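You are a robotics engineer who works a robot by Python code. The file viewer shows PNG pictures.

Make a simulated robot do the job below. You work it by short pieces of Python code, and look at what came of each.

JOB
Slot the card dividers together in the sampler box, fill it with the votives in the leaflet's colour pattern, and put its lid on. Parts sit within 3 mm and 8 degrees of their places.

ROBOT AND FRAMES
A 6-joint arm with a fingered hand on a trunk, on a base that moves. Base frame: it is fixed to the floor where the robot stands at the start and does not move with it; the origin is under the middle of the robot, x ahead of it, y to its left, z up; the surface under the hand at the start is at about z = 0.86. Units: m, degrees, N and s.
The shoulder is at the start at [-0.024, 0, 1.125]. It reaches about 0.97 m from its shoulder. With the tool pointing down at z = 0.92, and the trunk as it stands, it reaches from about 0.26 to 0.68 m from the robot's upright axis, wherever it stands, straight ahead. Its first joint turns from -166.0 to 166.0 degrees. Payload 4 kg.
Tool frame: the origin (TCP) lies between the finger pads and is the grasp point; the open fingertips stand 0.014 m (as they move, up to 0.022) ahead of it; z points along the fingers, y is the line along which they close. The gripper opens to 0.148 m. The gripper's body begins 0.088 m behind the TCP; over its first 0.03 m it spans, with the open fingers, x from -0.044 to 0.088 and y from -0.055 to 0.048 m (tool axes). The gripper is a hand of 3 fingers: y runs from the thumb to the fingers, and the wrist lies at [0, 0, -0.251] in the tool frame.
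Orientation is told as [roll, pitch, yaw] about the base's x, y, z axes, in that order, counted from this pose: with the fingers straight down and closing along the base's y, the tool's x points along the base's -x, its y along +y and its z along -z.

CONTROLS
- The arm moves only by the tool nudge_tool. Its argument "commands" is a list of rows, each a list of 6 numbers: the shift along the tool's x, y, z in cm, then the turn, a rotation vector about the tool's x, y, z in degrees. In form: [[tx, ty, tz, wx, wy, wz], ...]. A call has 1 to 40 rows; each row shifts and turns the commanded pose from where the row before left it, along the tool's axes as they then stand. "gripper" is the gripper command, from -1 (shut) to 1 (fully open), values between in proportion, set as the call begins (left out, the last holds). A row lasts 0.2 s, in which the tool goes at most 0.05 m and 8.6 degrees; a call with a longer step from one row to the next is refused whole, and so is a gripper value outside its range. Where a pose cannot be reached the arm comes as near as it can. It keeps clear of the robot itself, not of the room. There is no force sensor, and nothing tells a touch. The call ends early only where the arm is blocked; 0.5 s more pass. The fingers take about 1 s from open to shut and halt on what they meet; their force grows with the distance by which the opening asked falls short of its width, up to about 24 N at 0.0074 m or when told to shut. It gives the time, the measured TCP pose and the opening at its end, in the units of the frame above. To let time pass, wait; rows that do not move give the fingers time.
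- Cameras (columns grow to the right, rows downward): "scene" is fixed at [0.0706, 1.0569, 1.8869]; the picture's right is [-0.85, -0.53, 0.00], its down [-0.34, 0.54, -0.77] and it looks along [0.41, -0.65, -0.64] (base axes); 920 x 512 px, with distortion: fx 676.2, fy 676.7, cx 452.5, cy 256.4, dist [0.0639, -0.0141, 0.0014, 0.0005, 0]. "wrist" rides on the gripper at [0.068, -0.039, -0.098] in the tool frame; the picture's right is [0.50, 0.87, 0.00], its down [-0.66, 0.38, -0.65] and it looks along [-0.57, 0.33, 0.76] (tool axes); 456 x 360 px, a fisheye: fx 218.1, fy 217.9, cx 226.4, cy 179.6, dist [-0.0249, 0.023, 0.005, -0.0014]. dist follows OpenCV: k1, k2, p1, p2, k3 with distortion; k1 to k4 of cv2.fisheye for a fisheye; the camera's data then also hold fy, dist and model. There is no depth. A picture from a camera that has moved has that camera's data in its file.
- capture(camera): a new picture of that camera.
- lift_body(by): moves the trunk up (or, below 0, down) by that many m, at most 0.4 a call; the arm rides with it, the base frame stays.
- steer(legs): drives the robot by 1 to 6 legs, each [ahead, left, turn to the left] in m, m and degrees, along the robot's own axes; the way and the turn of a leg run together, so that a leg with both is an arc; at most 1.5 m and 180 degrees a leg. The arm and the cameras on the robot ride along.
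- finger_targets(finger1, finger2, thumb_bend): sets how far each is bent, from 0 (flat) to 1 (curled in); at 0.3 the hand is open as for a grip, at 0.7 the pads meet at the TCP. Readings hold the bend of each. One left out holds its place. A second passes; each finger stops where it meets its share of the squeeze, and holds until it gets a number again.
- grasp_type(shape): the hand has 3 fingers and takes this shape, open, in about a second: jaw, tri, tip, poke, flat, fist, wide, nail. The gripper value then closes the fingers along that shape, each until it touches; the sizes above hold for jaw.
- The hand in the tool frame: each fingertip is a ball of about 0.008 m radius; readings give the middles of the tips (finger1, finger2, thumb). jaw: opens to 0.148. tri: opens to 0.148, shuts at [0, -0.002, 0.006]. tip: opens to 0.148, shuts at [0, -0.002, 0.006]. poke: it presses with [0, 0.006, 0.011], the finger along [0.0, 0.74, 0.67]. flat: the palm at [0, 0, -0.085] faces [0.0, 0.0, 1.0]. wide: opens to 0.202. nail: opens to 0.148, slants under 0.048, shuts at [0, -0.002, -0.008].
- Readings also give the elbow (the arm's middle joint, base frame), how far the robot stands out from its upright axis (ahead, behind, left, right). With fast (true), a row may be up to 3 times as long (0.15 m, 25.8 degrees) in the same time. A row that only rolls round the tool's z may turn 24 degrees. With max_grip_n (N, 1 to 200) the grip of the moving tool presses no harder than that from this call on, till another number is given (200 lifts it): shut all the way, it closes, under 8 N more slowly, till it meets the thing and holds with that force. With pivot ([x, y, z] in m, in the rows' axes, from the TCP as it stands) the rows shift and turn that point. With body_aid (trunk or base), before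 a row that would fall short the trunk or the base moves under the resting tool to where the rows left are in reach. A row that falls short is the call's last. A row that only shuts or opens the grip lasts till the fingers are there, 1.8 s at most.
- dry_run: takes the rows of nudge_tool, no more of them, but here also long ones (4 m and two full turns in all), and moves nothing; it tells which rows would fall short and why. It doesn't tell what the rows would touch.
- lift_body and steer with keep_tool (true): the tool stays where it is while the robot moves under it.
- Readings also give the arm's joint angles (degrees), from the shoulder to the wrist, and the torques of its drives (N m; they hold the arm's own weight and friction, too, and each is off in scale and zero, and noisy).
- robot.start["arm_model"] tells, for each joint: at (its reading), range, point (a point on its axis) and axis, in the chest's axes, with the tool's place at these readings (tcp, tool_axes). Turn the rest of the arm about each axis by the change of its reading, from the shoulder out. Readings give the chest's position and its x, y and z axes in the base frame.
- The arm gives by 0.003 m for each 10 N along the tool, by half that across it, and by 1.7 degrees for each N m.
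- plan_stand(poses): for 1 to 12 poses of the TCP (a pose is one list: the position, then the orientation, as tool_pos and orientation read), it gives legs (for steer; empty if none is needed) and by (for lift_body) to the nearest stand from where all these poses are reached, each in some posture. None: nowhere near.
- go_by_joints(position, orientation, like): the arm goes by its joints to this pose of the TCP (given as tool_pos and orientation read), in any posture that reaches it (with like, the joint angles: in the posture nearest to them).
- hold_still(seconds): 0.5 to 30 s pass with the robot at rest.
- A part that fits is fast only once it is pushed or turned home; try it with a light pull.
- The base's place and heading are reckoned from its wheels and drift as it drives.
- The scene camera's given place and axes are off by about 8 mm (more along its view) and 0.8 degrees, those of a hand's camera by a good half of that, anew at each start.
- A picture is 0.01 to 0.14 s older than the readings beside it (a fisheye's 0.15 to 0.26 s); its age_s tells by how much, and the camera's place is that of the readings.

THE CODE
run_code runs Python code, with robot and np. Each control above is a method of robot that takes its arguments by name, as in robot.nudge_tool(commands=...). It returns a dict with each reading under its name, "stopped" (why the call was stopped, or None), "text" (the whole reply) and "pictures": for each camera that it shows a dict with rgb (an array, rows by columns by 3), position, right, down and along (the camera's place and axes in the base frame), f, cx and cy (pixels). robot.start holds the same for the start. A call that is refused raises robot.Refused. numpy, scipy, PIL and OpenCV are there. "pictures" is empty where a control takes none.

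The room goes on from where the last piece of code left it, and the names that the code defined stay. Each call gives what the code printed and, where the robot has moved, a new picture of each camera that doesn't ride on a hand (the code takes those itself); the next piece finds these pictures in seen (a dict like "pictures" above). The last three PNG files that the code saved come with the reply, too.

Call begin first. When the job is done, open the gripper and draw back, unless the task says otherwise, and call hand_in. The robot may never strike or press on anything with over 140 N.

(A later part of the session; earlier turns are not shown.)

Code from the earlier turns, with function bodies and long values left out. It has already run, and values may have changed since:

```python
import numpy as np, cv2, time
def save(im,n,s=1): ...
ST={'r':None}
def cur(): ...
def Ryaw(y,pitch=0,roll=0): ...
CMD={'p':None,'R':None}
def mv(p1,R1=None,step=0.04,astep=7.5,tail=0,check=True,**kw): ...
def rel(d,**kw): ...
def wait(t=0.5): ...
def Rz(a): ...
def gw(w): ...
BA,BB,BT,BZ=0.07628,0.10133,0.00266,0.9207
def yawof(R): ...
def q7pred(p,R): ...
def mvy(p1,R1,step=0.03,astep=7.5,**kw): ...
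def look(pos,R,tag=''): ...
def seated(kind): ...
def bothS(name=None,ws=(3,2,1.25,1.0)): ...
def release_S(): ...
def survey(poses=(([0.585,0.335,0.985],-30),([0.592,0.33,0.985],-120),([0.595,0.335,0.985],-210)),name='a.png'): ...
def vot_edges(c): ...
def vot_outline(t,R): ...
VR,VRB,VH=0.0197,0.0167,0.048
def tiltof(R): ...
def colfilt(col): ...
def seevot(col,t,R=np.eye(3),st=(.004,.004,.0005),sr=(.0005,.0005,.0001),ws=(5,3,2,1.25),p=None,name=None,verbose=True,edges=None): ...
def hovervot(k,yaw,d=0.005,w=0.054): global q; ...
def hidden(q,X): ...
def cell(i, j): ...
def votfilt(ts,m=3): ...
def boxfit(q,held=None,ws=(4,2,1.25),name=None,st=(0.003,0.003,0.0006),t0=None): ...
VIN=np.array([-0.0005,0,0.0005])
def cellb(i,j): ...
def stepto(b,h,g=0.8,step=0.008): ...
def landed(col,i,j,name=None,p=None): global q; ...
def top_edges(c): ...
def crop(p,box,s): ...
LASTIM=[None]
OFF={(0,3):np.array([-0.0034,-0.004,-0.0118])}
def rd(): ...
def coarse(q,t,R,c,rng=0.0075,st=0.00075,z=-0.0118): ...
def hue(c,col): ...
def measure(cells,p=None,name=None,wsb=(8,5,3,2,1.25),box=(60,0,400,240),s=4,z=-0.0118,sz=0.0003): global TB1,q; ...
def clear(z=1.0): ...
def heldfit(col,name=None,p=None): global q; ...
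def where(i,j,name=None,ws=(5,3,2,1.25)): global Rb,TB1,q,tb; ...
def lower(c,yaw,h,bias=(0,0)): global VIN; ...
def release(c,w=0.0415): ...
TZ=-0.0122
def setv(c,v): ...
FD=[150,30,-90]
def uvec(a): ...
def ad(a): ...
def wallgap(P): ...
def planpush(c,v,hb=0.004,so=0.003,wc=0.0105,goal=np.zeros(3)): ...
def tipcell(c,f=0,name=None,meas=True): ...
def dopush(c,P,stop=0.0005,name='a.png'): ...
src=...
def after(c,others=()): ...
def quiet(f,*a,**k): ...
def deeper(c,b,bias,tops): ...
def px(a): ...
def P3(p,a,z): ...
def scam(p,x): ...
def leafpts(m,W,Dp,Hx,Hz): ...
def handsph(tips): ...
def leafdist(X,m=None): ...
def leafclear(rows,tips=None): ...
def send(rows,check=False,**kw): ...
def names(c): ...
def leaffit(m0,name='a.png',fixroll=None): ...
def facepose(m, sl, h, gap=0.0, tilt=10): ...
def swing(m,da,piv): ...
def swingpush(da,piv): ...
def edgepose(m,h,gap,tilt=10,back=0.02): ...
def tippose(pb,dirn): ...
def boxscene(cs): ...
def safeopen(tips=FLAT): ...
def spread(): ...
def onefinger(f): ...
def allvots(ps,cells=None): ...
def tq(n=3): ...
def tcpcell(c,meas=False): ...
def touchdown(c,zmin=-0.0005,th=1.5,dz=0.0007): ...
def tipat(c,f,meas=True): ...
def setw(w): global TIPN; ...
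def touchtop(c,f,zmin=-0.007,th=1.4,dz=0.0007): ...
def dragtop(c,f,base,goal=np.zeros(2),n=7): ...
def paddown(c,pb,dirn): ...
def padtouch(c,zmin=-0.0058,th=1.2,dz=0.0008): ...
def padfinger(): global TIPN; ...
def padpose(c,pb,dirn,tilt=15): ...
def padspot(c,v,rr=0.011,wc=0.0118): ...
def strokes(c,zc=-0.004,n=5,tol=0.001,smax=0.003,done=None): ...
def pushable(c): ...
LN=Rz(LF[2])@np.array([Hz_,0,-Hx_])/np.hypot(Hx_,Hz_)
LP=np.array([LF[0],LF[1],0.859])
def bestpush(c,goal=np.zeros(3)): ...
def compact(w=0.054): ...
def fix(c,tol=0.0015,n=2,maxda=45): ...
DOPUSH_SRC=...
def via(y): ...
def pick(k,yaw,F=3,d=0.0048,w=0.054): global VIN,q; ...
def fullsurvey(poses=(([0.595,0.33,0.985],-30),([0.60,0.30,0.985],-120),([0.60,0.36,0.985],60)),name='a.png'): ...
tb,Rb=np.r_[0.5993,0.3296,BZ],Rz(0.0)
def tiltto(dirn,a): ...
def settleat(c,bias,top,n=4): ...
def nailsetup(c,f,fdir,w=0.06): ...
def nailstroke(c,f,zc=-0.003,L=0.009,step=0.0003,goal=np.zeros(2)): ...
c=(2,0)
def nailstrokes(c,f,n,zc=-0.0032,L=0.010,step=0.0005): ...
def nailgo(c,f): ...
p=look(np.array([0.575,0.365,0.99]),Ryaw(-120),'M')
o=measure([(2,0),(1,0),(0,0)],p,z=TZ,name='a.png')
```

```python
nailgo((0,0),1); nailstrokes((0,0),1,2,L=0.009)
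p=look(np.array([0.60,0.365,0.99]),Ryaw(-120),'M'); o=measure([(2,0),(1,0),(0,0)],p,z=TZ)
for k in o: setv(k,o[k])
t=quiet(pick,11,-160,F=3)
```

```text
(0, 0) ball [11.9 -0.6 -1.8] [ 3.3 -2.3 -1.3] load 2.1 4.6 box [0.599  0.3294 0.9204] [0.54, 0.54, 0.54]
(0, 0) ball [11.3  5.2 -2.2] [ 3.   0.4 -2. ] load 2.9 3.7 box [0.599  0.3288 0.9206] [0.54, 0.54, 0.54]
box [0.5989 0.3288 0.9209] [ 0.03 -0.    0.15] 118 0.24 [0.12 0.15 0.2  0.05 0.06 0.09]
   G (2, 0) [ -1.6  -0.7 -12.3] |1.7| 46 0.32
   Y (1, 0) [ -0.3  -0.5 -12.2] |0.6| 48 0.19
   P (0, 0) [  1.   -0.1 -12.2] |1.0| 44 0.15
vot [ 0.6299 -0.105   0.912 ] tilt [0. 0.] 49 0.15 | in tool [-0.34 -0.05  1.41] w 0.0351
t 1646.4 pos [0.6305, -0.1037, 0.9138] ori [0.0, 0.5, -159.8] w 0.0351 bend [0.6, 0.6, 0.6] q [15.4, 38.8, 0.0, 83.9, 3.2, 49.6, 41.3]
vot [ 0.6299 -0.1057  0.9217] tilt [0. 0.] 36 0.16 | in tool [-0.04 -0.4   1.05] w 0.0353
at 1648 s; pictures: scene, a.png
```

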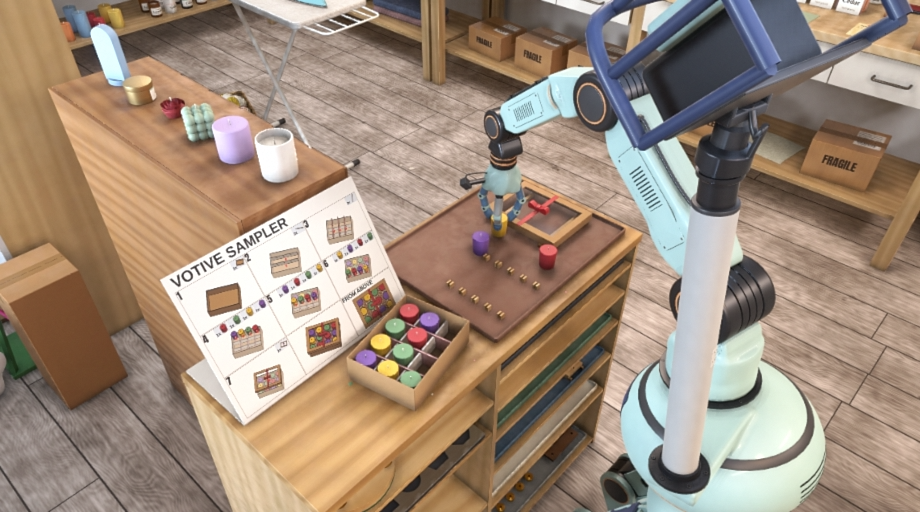

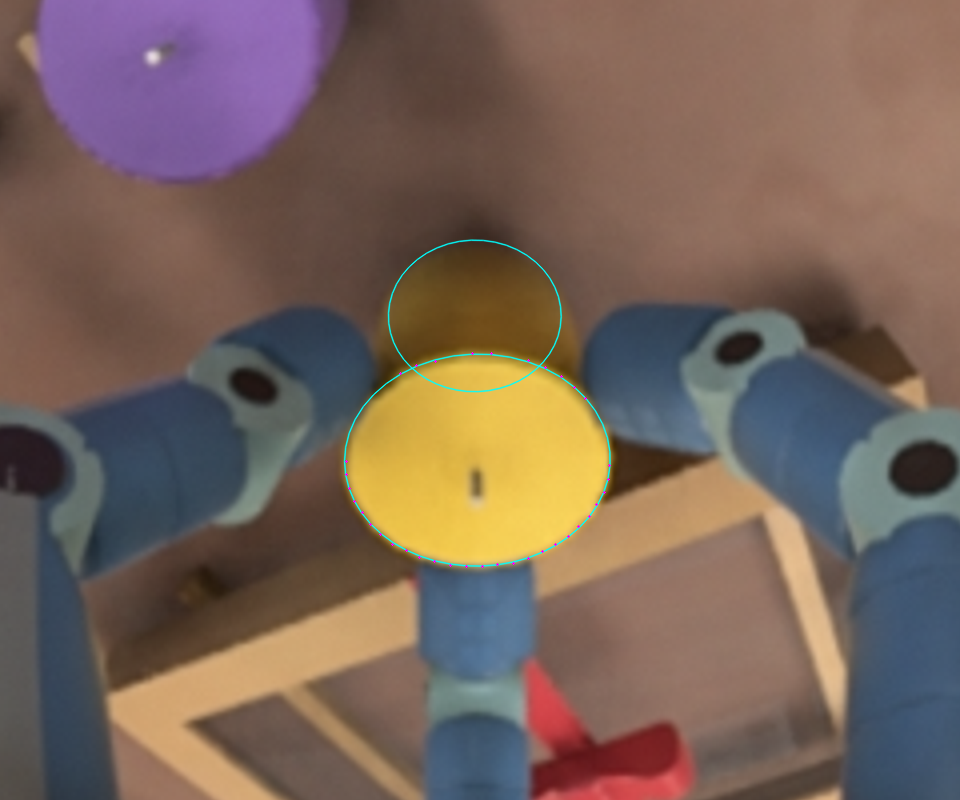

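```python
bias=(0.0015,0.0015)
b=quiet(lower,(2,3),-165,0.0175,bias=bias); print(ST['r']['joint torques'][1:4:2])
b=settleat((2,3),bias,0.0168-VIN[2])
v=release((2,3),w=0.041)
o=after((2,3),[(1,3),(1,2),(0,3)])
print(bestpush((2,3)))
```

```text
votive top in cell [ 1.2  1.5 16.2] ori [0.0, 0.3, -165.1] w 0.0356
vot [0.5501 0.2555 0.9378] tilt [0. 0.] 36 0.21 | in tool [ 0.69 -0.59  0.87] w 0.0356
[[0.0229, 0.0119, 0.0062], [-0.0216, 0.0127, 0.0062], [-0.0002, -0.0261, 0.0063]]
[-17.14, -5.68]
box [0.598  0.3282 0.9211] [-0.   -0.    0.04] 57 0.17 [0.13 0.31 0.3  0.06 0.06 0.17]
  votive top in cell [ 1.2  1.7 16.3] ori [0.0, 0.3, -165.1] w 0.0356
box [0.5985 0.328  0.9214] [-0.   -0.    0.19] 55 0.21 [0.13 0.31 0.31 0.06 0.06 0.18]
  votive top in cell [ 1.1  1.9 15.3] ori [0.0, 0.3, -165.1] w 0.0356
[-16.68, -5.38] [0.6, 0.6, 0.6]
box [0.5985 0.3283 0.9217] [-0.   -0.01  0.02] 60 0.16 [0.13 0.25 0.26 0.06 0.06 0.14]
   Y (2, 3) [  3.6  -3.3 -12.2] |4.9| 37 0.23
t 1663.3 pos [0.5504, 0.255, 0.9387] ori [0.0, 0.3, -165.1] w 0.0406 bend [0.59, 0.59, 0.59] q [-24.7, 21.7, 0.0, 113.0, -5.1, 38.2, 92.4]
box [0.5993 0.3277 0.9208] [ 0.   -0.   -0.07] 99 0.2 [0.16 0.14 0.2  0.06 0.06 0.12]
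   Y (2, 3) [  3.3  -3.3 -12.2] |4.7| 48 0.26
   P (1, 3) [  0.9   1.9 -12.2] |2.1| 48 0.15
   R (1, 2) [ -0.7   0.6 -12.2] |0.9| 47 0.2
   R (0, 3) [  0.5   1.5 -12.2] |1.5| 48 0.17
{'a': np.float64(-21.60279853722006), 'da': np.int64(24), 'u': array([ 0.9298, -0.3682,  0.    ]), 'Ps': array([ 0.0279, -0.0131,  0.    ]), 'f': 0, 'yaw': np.int64(-150), 'tcp': array([0.5502, 0.2415, 0.92  ]), 'hb': 0.0055, 'D': np.float64(0.025509475019311126), 'goal': array([0., 0., 0.])}
at 1666 s; pictures: scene, a.png, b.png
```

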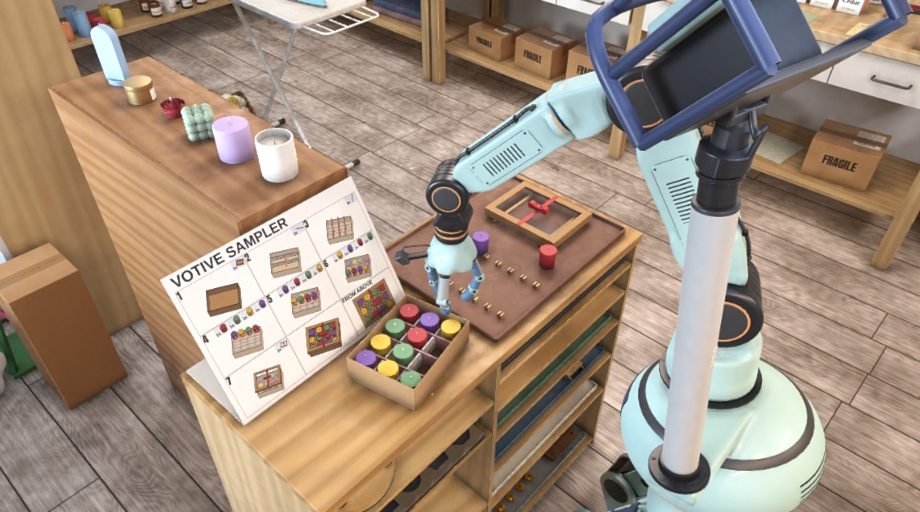

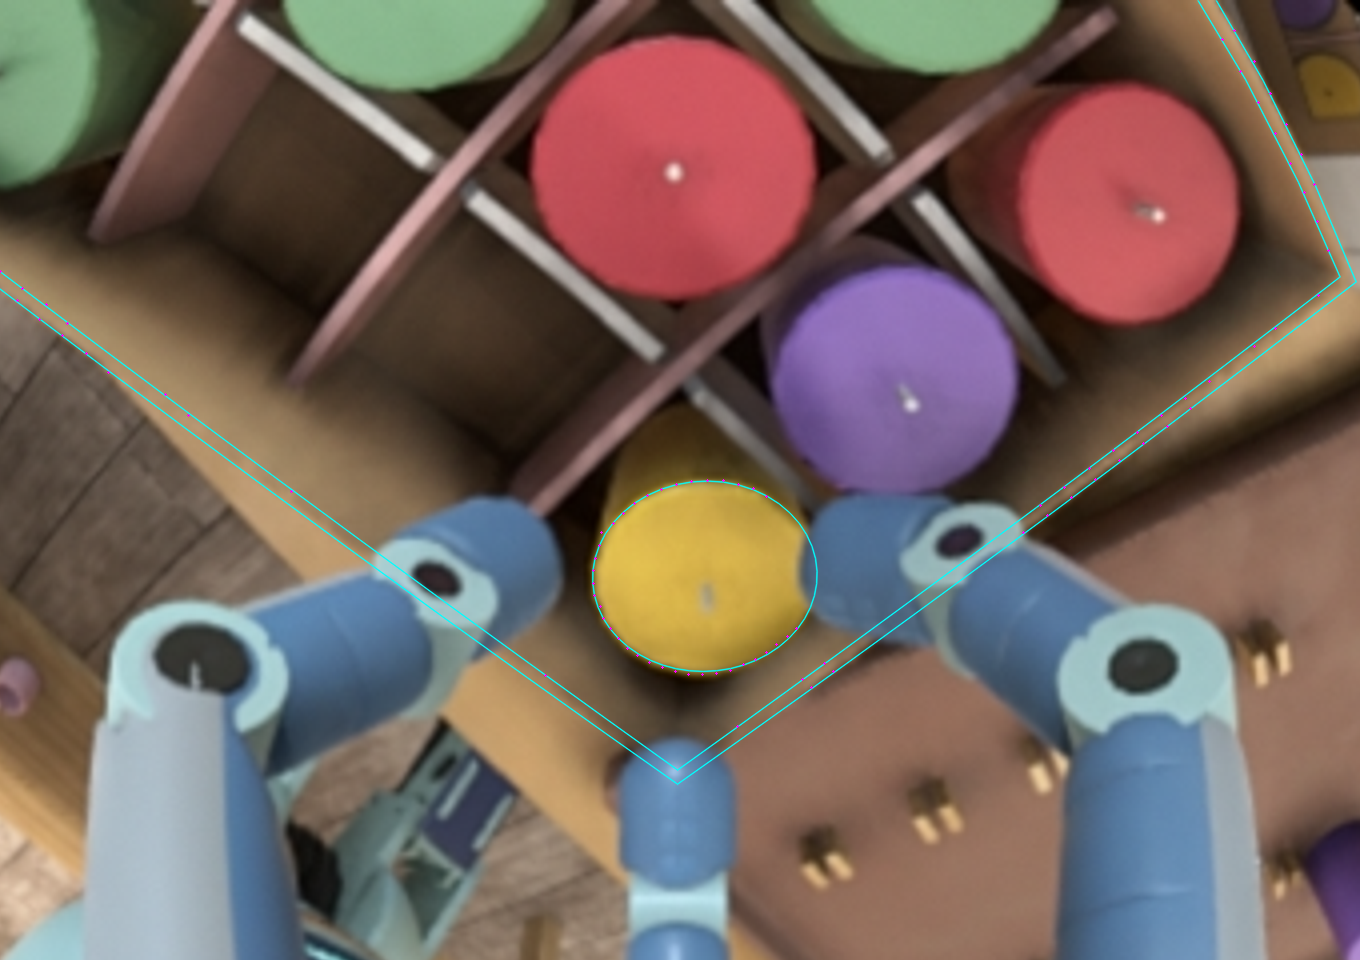

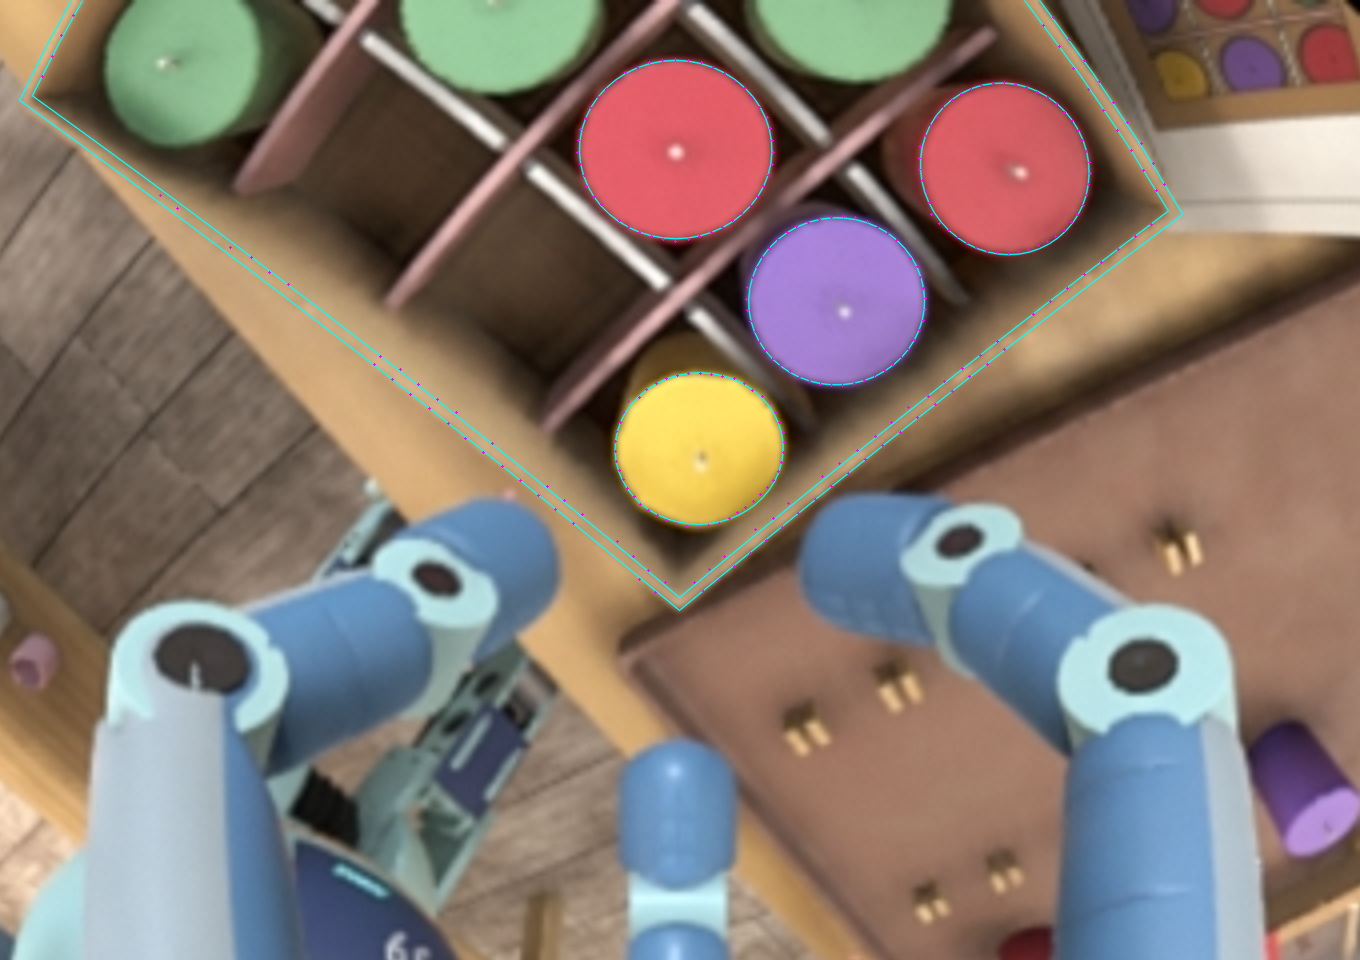

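```python
tb,Rb=np.r_[0.599,0.3287,BZ],Rz(0.05)
c=(2,3); nailsetup(c,0,90); nailstrokes(c,0,3)
o=measure([c],z=TZ,name='a.png'); setv(c,o[c])
if np.hypot(*OFF[c][:2])>0.0014:
    nailstrokes(c,0,1); o=measure([c],z=TZ,name='a.png'); setv(c,o[c])
```

```text
(2, 3) ball [ 10.8 -10.3  -2.1] [ 5.2 -3.6 -2.8] load 3.1 2.1 box [0.5987 0.3292 0.9213] [0.54, 0.54, 0.54]
(2, 3) ball [ 10.  -10.2  -2.9] [ 4.  -2.8 -2.8] load 2.6 3.2 box [0.5983 0.3289 0.9214] [0.54, 0.54, 0.54]
(2, 3) ball [ 9.9 -9.9 -2.5] [ 4.  -2.9 -3.1] load 1.8 3.6 box [0.5984 0.3298 0.9213] [0.54, 0.54, 0.54]
box [0.5985 0.3292 0.9208] [ 0.01  0.   -0.14] 115 0.27 [0.14 0.13 0.22 0.06 0.06 0.12]
   Y (2, 3) [  2.4  -1.9 -12.3] |3.0| 48 0.22
(2, 3) ball [10.9 -7.6 -3.3] [ 2.8 -1.8 -3. ] load 3.1 5.5 box [0.598  0.3282 0.9214] [0.54, 0.54, 0.54]
box [0.5985 0.3289 0.9212] [ 0.01 -0.01 -0.09] 124 0.25 [0.14 0.13 0.21 0.05 0.06 0.12]
   Y (2, 3) [  1.6  -1.9 -12.3] |2.4| 45 0.27
at 1723 s; pictures: scene, a.png
```

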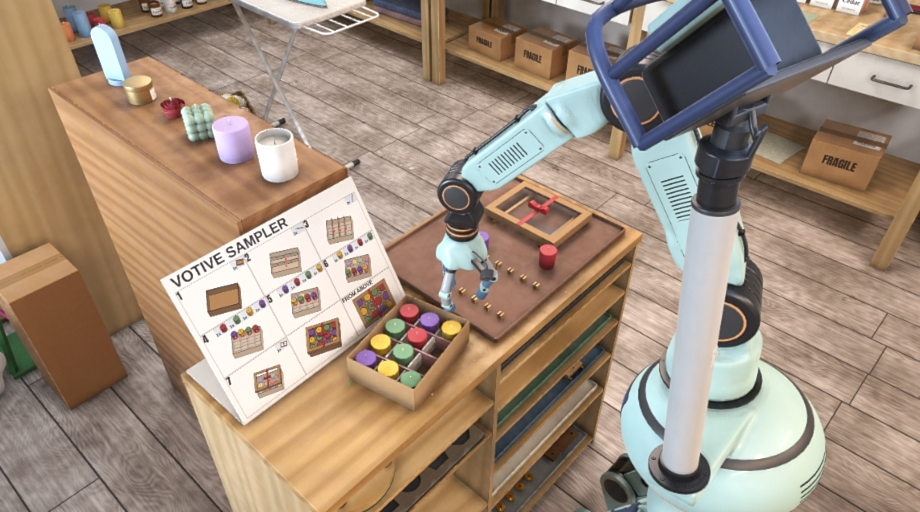

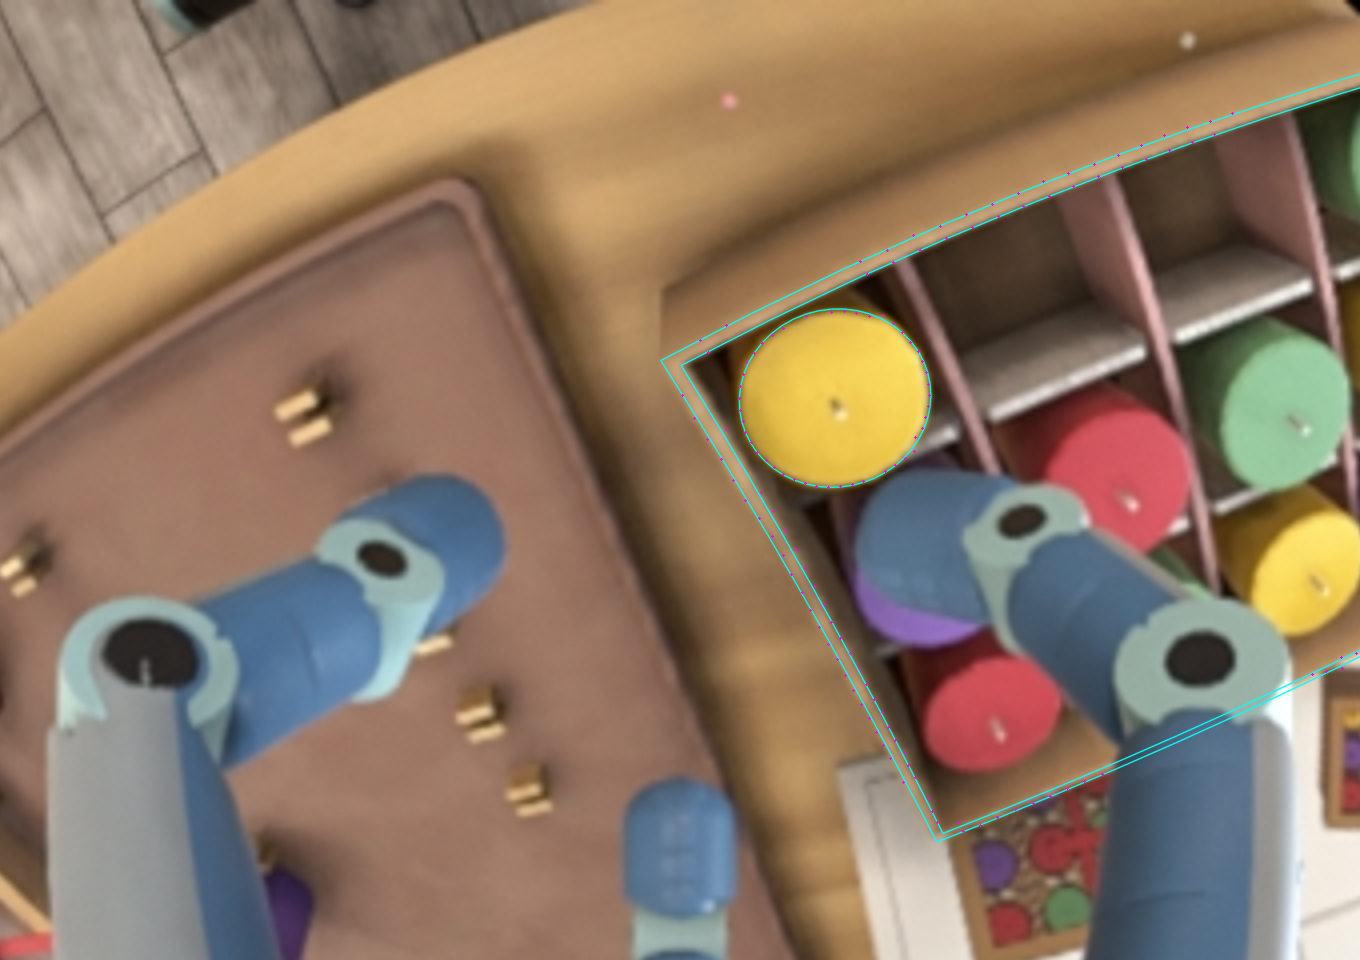

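```python
quiet(nailstrokes,c,0,3); o=measure([c],z=TZ); setv(c,o[c])
t=quiet(pick,7,-150,F=3)
bias=(0.0012,0.0)
b=quiet(lower,(2,2),-150,0.010,bias=bias); print(ST['r']['joint torques'][1:4:2])
b=settleat((2,2),bias,0.0058-VIN[2])
```

```text
(2, 3) ball [  8.2 -10.1  -2.9] [ 2.2 -2.9 -2.3] load 2.3 2.0 box [0.5988 0.3296 0.9212] [0.54, 0.54, 0.54]
(2, 3) ball [ 8.1 -9.2 -2.2] [ 1.5 -2.9 -2.5] load 1.6 3.7 box [0.5991 0.3293 0.9214] [0.54, 0.54, 0.54]
(2, 3) ball [ 7.3 -8.7 -2.3] [ 2.  -1.5 -2.6] load 3.2 5.4 box [0.5986 0.3302 0.9211] [0.53, 0.54, 0.54]
box [0.5992 0.3292 0.9218] [ 0.02 -0.01 -0.12] 114 0.25 [0.14 0.13 0.24 0.05 0.06 0.12]
   Y (2, 3) [ -1.   -0.7 -12.2] |1.2| 44 0.14
vot [ 0.6387 -0.033   0.9116] tilt [0. 0.] 47 0.21 | in tool [0.01 1.12 1.52] w 0.0364
t 1779.3 pos [0.6383, -0.0313, 0.9138] ori [0.0, 0.2, -149.8] w 0.0364 bend [0.6, 0.6, 0.6] q [8.1, 36.1, 0.0, 89.3, 1.7, 47.0, 39.5]
vot [ 0.6392 -0.0329  0.9198] tilt [0. 0.] 32 0.17 | in tool [0.23 0.59 1.26] w 0.0364
  votive top in cell [ 1.6 -0.3  8.3] ori [0.0, 0.3, -149.9] w 0.0364
vot [0.55   0.3045 0.9295] tilt [0. 0.] 37 0.19 | in tool [0.83 0.46 0.36] w 0.0364
[[0.0231, 0.0126, 0.0065], [-0.0222, 0.0131, 0.0053], [-0.0009, -0.0249, 0.0064]]
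[-17.59, -5.3]
box [0.5981 0.3289 0.9202] [-0.01  0.    0.06] 88 0.22 [0.11 0.21 0.13 0.05 0.05 0.1 ]
  votive top in cell [ 1.6 -0.3  8.3] ori [0.0, 0.4, -149.9] w 0.0364
box [0.5977 0.3284 0.9212] [-0.02  0.01 -0.09] 86 0.18 [0.11 0.24 0.13 0.05 0.05 0.1 ]
  votive top in cell [ 1.7 -0.4  5.5] ori [0.0, 0.3, -149.9] w 0.0364
box [0.5982 0.3281 0.9207] [-0.02  0.   -0.  ] 83 0.21 [0.11 0.26 0.14 0.05 0.05 0.11]
  votive top in cell [1.1 0.9 4.5] ori [0.0, 0.3, -149.9] w 0.0364
box [0.5984 0.3291 0.9209] [-0.01 -0.   -0.04] 85 0.2 [0.11 0.21 0.11 0.05 0.05 0.09]
  votive top in cell [ 1.6 -0.2  4.3] ori [0.0, 0.3, -149.9] w 0.0364
[-17.38, -5.51] [0.6, 0.61, 0.6]
at 1796 s; pictures: scene, b.png, a.png
```

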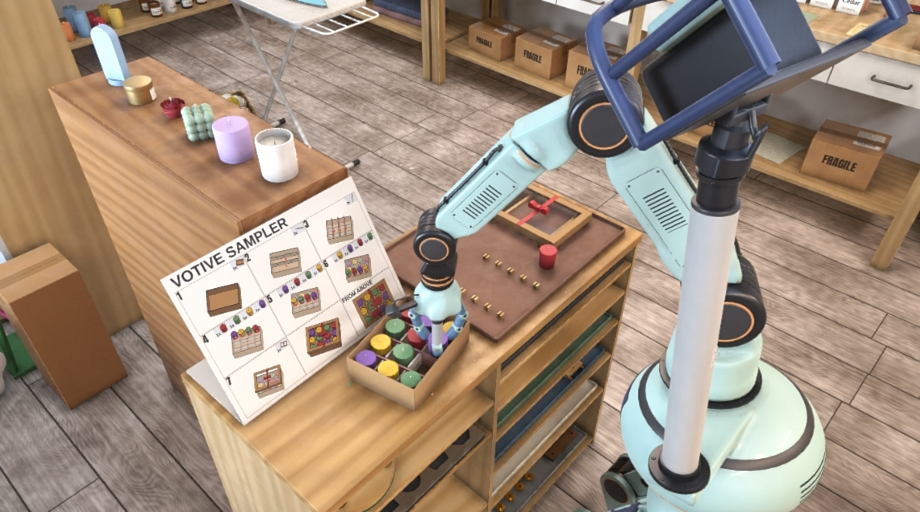

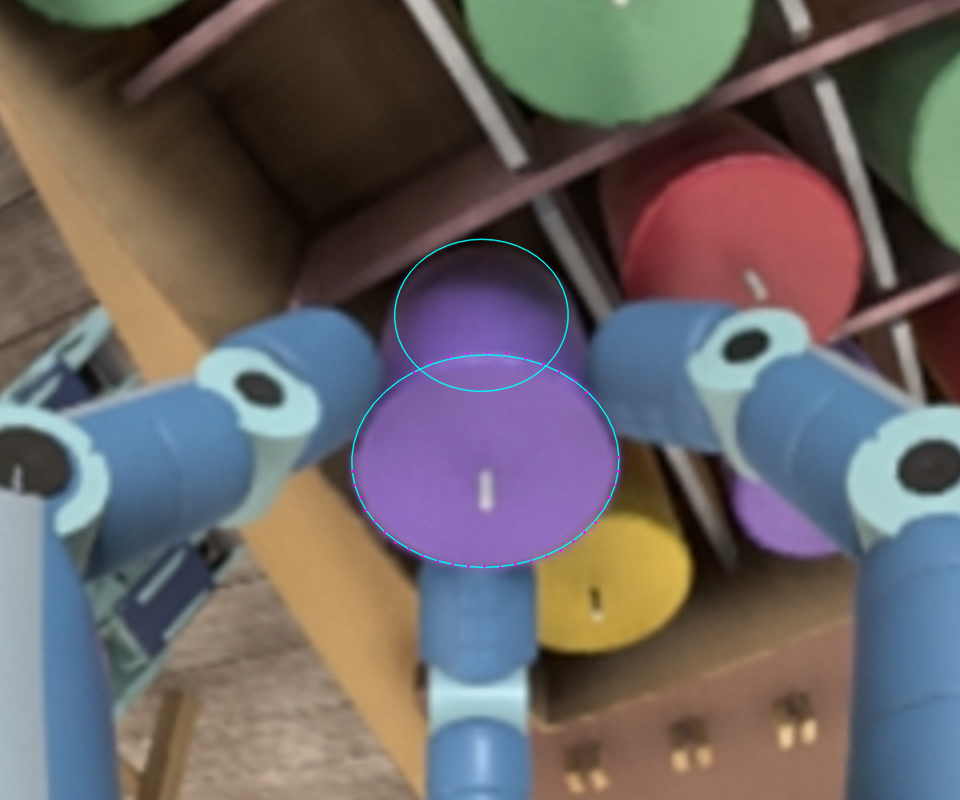

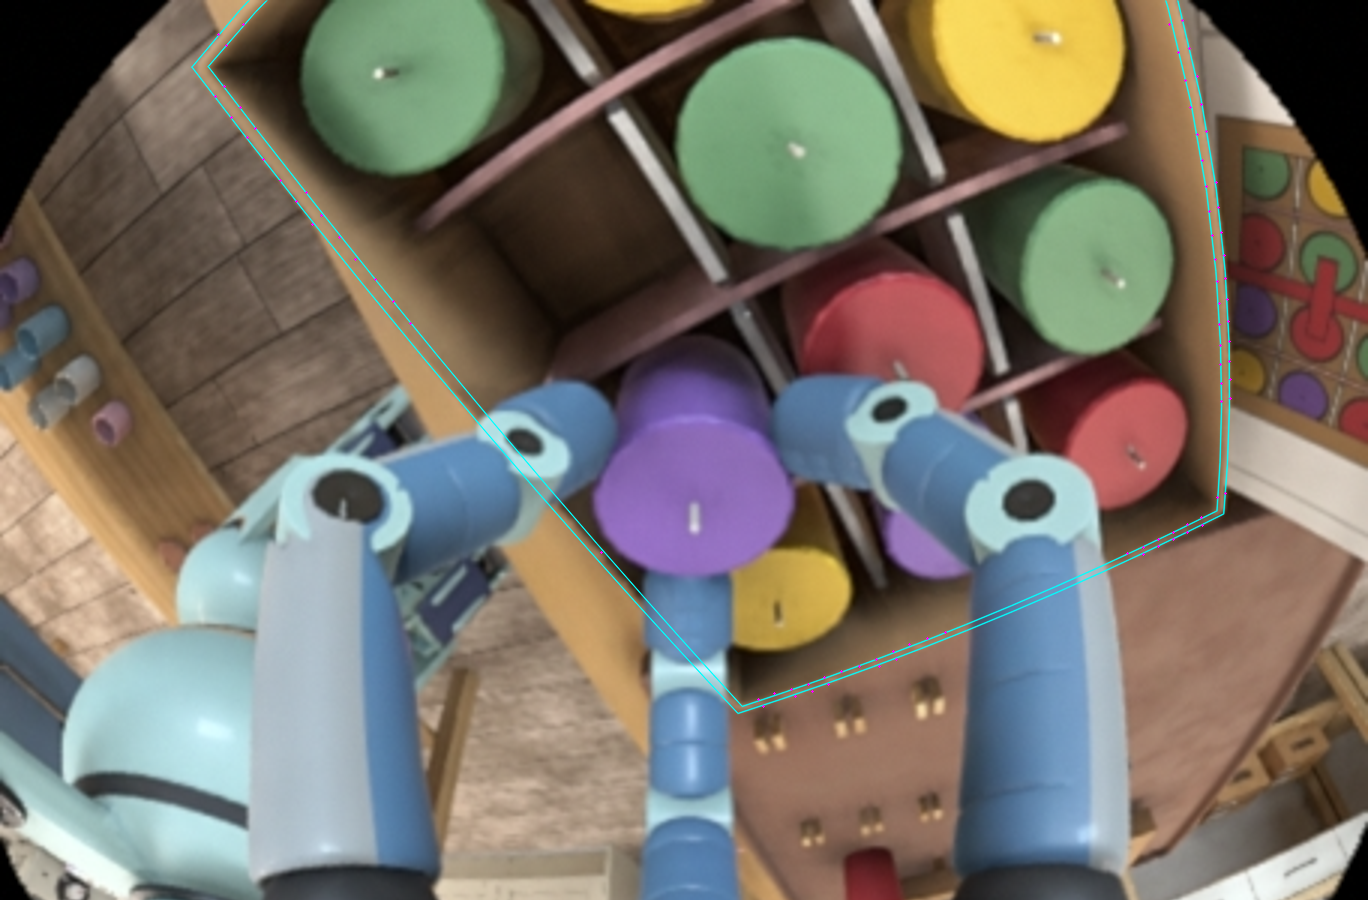

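```python
v=release((2,2),w=0.041)
o=after((2,2),[(2,3),(1,2),(1,1)])
print(bestpush((2,2)))
```

```text
box [0.5985 0.3291 0.9209] [-0.01 -0.   -0.01] 89 0.16 [0.1  0.19 0.1  0.05 0.05 0.09]
   P (2, 2) [  4.   -1.9 -12.1] |4.4| 35 0.16
t 1798.3 pos [0.549, 0.3047, 0.9268] ori [0.0, 0.4, -149.9] w 0.0412 bend [0.59, 0.59, 0.59] q [-30.6, 24.7, 0.0, 110.6, -6.2, 38.0, 83.9]
box [0.599  0.3282 0.9202] [-0.   -0.01 -0.07] 105 0.2 [0.1  0.24 0.17 0.06 0.06 0.11]
   P (2, 2) [  3.7  -1.9 -12.2] |4.2| 45 0.21
   Y (2, 3) [ -1.1  -0.6 -12.2] |1.2| 32 0.28
   R (1, 2) [ -0.5   0.3 -12.1] |0.6| 45 0.17
   G (1, 1) [ -0.7  -0.4 -12.1] |0.8| 48 0.18
{'a': np.float64(-33.63764733025592), 'da': np.int64(-6), 'u': array([ 0.8326, -0.5539,  0.    ]), 'Ps': array([ 0.0284, -0.0183,  0.    ]), 'f': 0, 'yaw': np.int64(-180), 'tcp': array([0.554 , 0.2988, 0.92  ]), 'hb': 0.004, 'D': np.float64(0.02662820323027551), 'goal': array([0., 0., 0.])}
at 1801 s; pictures: scene, a.png, b.png
```

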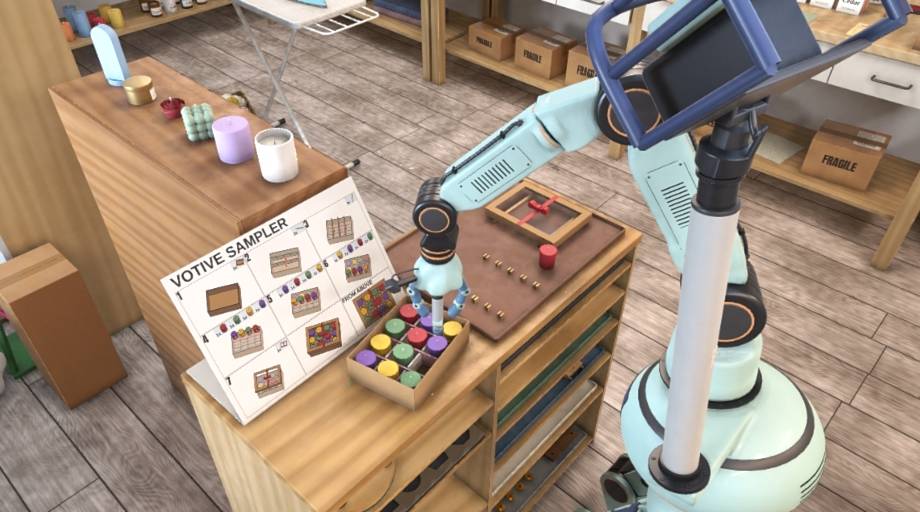

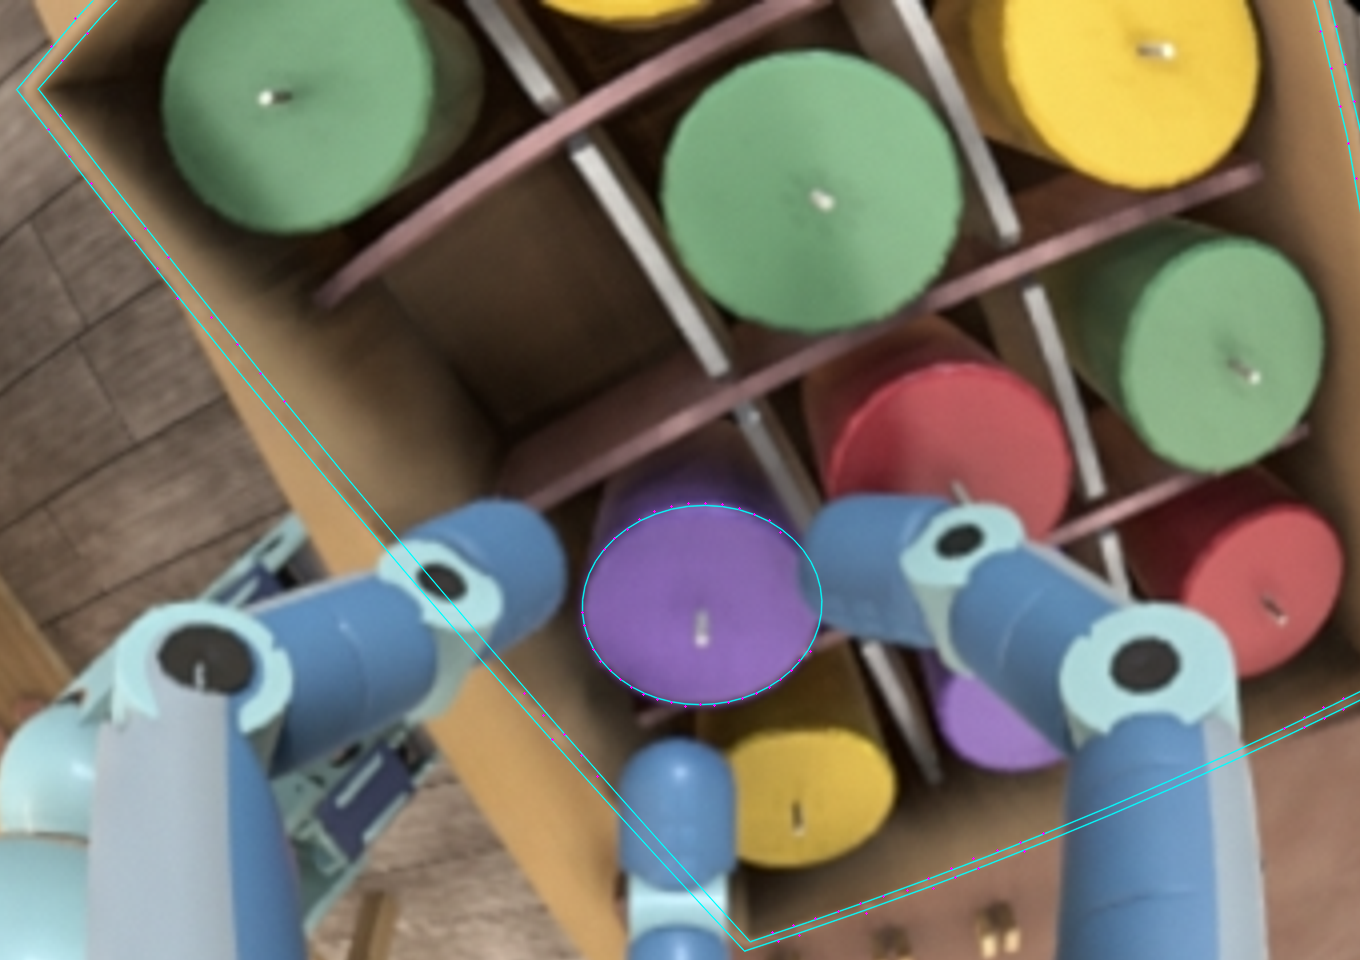

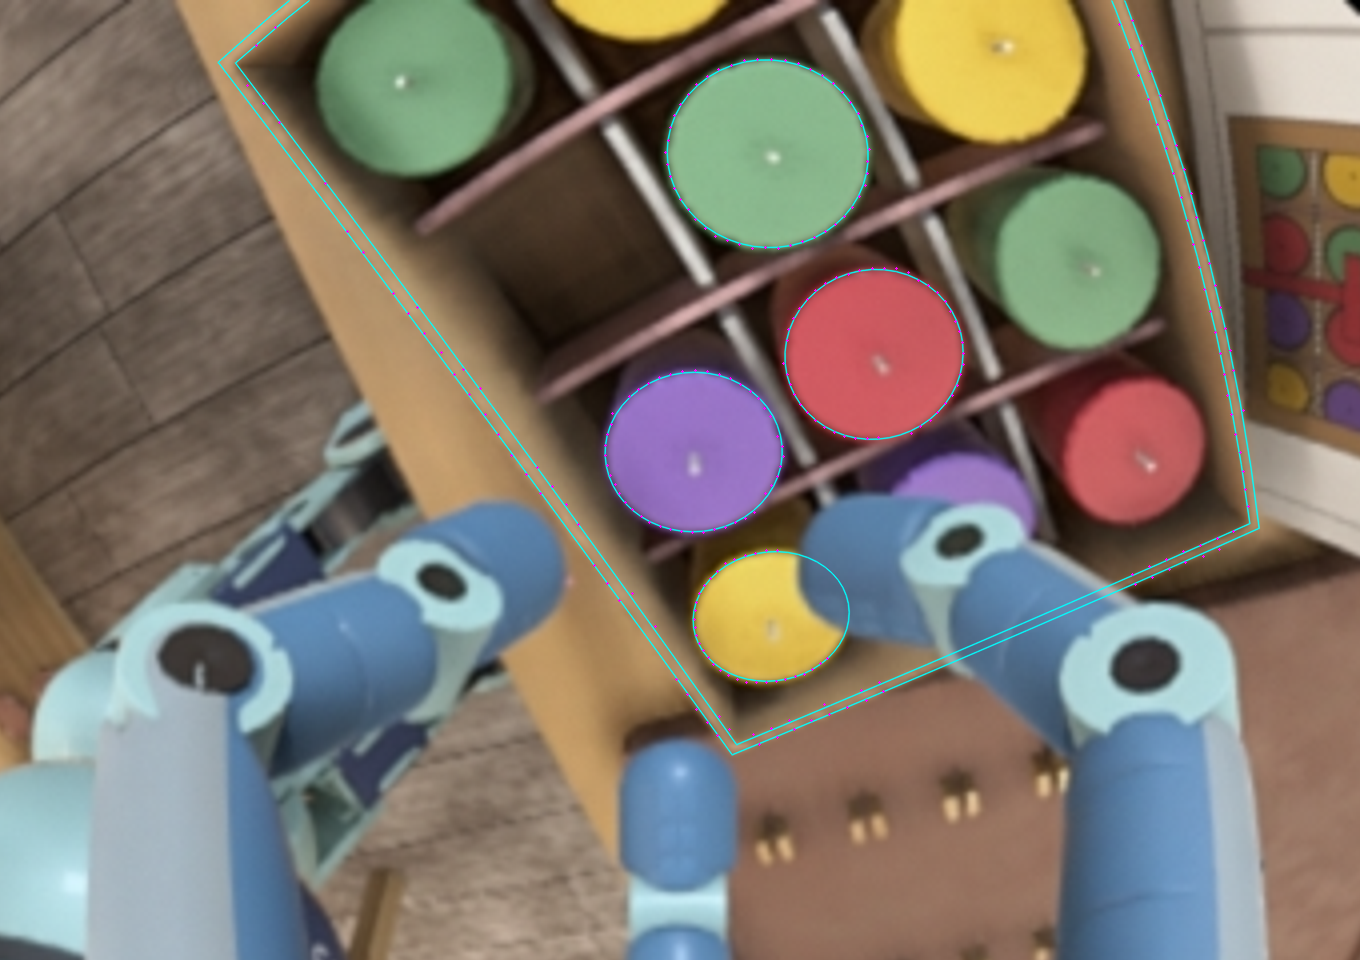

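```python
for k in o: setv(k,o[k])
PP_SRC=src if 'def planpush' in src else None
def planpush(c,v,hb=0.004,so=0.003,wc=0.0105,goal=np.zeros(3)):
    D=VR+np.sqrt(0.008**2-hb**2); v=np.r_[v[:2],0]-goal; a0=np.degrees(np.arctan2(v[1],v[0])); C=cellb(*c)+goal
    for da in sorted(np.arange(-75,76,3),key=abs):
        a=a0+da; u=uvec(a); Ps=C+v+(D+so)*u; Pe=C+v+(D-v@u)*u
        if min(wallgap(Ps).min(),wallgap(Pe).min())<wc: continue
        if any(min(np.hypot(*(P-cellb(*k)-OFF[k])[:2]) for P in (Ps,Pe))<0.030 for k in OFF if k!=c): continue
        best=None
        for f in range(2):
            for yaw in np.arange(-200,100,5):
                fd=yaw+FD[f]
                if abs(ad(fd-a))>60: continue
                if any(min(wallgap(Ps)[m],wallgap(Pe)[m])<wc+0.007*max(0,np.cos(np.radians(fd-90*m))) for m in range(4)): continue
                tcp=tb+Rb@Ps-0.027*uvec(fd); tcp[2]=0.92
                cl=min(-(tcp+0.112*uvec(yaw+FD[g])+[0,0,0.014]-LP)@LN for g in range(3) if g!=f)
                if cl<0.03 or abs(q7pred(tcp,Ryaw(yaw)))>160: continue
                cam=tcp+0.078*uvec(yaw+210); dc=np.hypot(*(cam-tb)[:2])
                s=abs(ad(fd-a))/60+dc/0.05+abs(ad(yaw-yawof(CMD['R'])))/200+(f==1)*0.2
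                if best is None or s<best[0]: best=(s,f,yaw,tcp)
        if best: return dict(a=a,da=da,u=u,Ps=Ps-cellb(*c),f=best[1],yaw=best[2],tcp=best[3],hb=hb,D=D,goal=goal)
exec(DOPUSH_SRC.replace("stop=0.0005","stop=0.0008").replace("min(0.0014,rem*0.8+0.0002)","min(0.0011,rem*0.6)"))
fix((2,2),n=1); i1=LASTIM[0]
t=quiet(pick,5,-150,F=3); save(i1,'b.png')
```

```text
push (2, 2) from -40 da -12 finger 0 yaw -180
   ball [ 25.9 -18.8  62.8] vot [  3.8  -1.7 -12.2] box [0.5977 0.3285 0.9199] -0.08 bend 0.6 [-15.5  -6. ]
   ball [ 26.6 -20.3  13.2] vot [  3.7  -1.6 -12.1] box [0.598  0.3291 0.9213] -0.03 bend 0.6 [-16.8  -5.4]
   ball [ 25.8 -21.3  -1.8] vot [  3.6  -1.3 -12.1] box [0.5984 0.3288 0.9211] 0.05 bend 0.6 [-17.5  -4.9]
   ball [ 26.5 -20.2  -7.8] vot [  3.7  -1.4 -12. ] box [0.5982 0.3279 0.9203] -0.01 bend 0.6 [-16.8  -5.2]
   ball [ 24.6 -18.7  -7.7] vot [  3.6  -1.2 -12. ] box [0.5986 0.3288 0.9206] 0.08 bend 0.6 [-16.5  -4.8]
   ball [ 22.9 -18.   -8.2] vot [  3.3  -1.3 -12. ] box [0.598  0.3281 0.9211] -0.0 bend 0.6 [-16.9  -5. ]
   ball [ 22.4 -17.4  -8.3] vot [  2.7  -0.8 -12. ] box [0.5976 0.3285 0.9201] -0.04 bend 0.6 [-17.   -5.1]
   ball [ 21.9 -16.3  -8.1] vot [  2.2   0.1 -12. ] box [0.5974 0.3282 0.9208] 0.1 bend 0.6 [-16.8  -5.2]
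   ball [ 21.5 -15.7  -8.1] vot [  1.6   0.7 -12.1] box [0.5978 0.3283 0.9204] -0.01 bend 0.6 [-17.1  -5. ]
   ball [ 21.5 -15.8  -8.2] vot [  1.6   0.6 -12. ] box [0.5978 0.3284 0.9205] -0.04 bend 0.6 [-16.7  -5.2]
   ball [ 21.  -14.8  -8.1] vot [  1.    1.5 -12.1] box [0.5984 0.3277 0.9209] 0.01 bend 0.6 [-16.7  -5. ]
   ball [ 22.  -16.6  39.2] vot [  1.1   0.9 -12.2] box [0.5984 0.329  0.9213] -0.03 bend 0.6 [-16.   -5.6]
RESULT (2, 2) [  1.1   0.9 -12.2]
vot [ 0.4832 -0.0675  0.9115] tilt [0. 0.] 47 0.27 | in tool [-0.76  0.68  1.32] w 0.0343
t 1837.8 pos [0.4841, -0.0658, 0.9136] ori [0.0, 0.6, -150.2] w 0.0343 bend [0.6, 0.6, 0.61] q [19.5, 22.3, 0.0, 117.4, 5.6, 32.9, 25.0]
vot [ 0.4842 -0.0674  0.923 ] tilt [0. 0.] 35 0.16 | in tool [-0.29  0.39  0.81] w 0.0343
at 1839 s; pictures: scene, a.png, b.png
```

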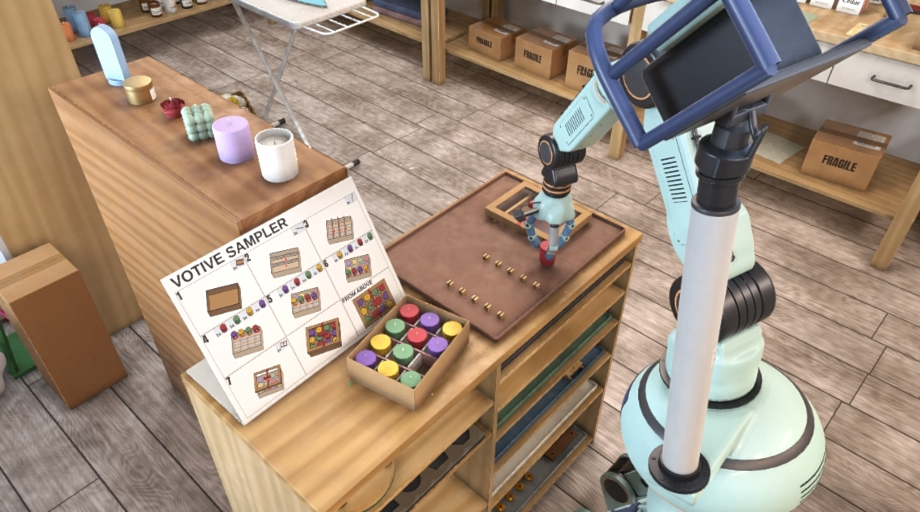

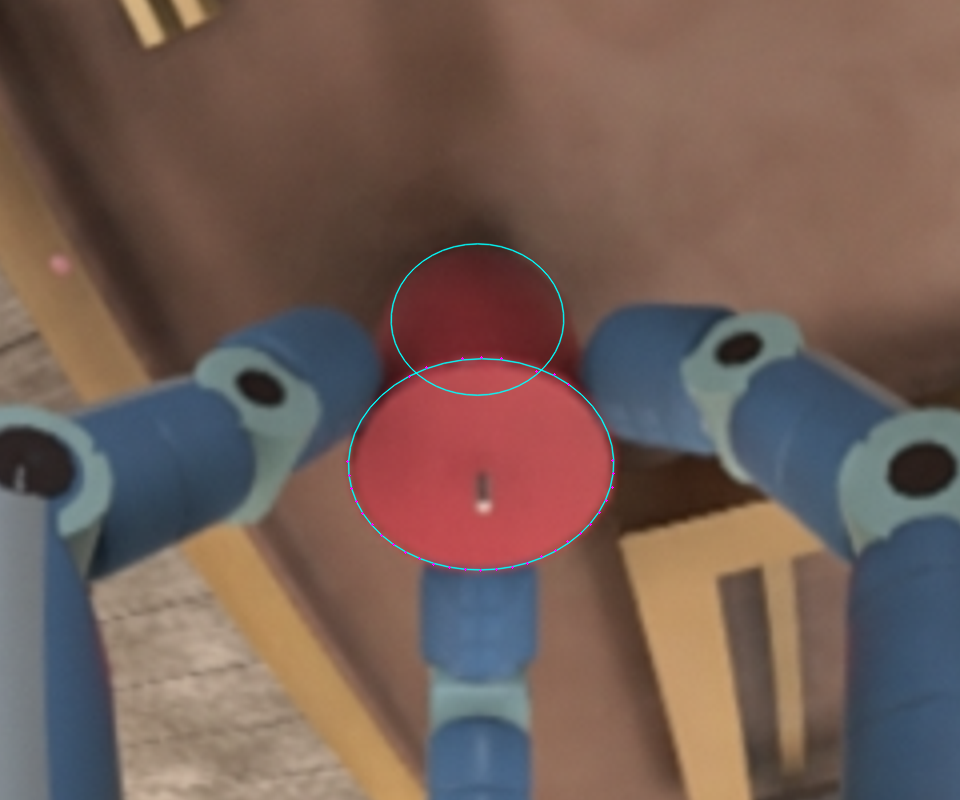

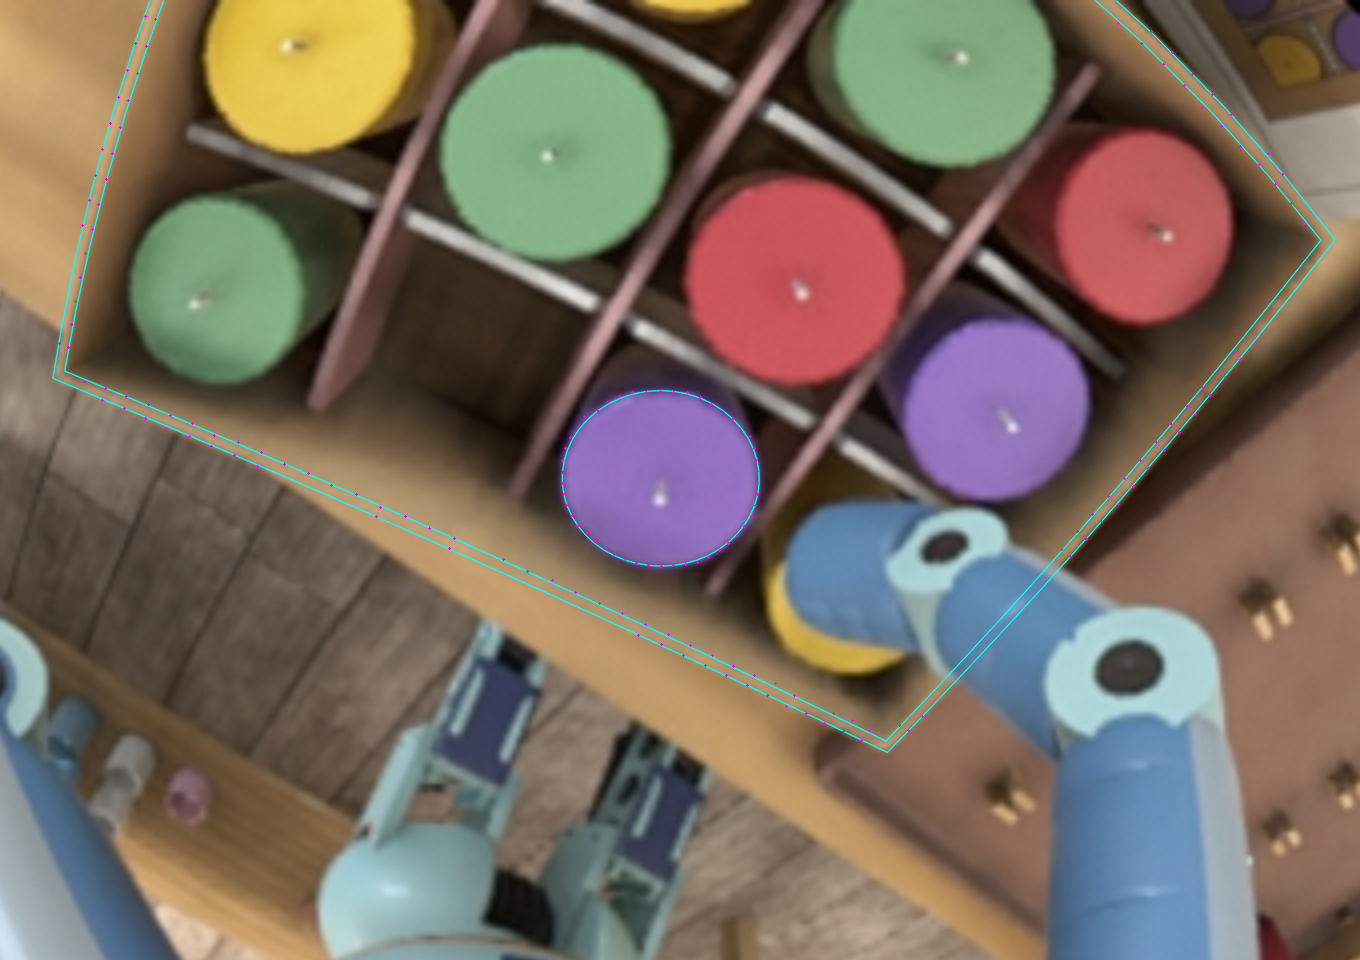

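```python
import inspect
print(cur(), VIN, tb)
bias=(0.0012,0.0); b=quiet(lower,(2,1),-150,0.010,bias=bias); print(b)
```

```text
(array([ 0.4855, -0.0666,  0.9238]), array([[ 0.8677,  0.497 ,  0.0091],
       [ 0.4969, -0.8678,  0.0052],
       [ 0.0105,  0.    , -0.9999]])) [-0.0008  0.0007  0.0013] [0.599  0.3287 0.9207]
  votive top in cell [ 1.3 -0.2  9.3] ori [0.1, 0.3, -150.3] w 0.0338
vot [0.5491 0.354  0.9309] tilt [0. 0.] 37 0.3 | in tool [-0.04  0.37  0.81] w 0.0338
[[0.0222, 0.0136, 0.0059], [-0.0237, 0.0135, 0.0055], [-0.0004, -0.0248, 0.0053]]
[ 0.0001 -0.0002  0.0093]
at 1853 s; pictures: scene, a.png, b.png
```

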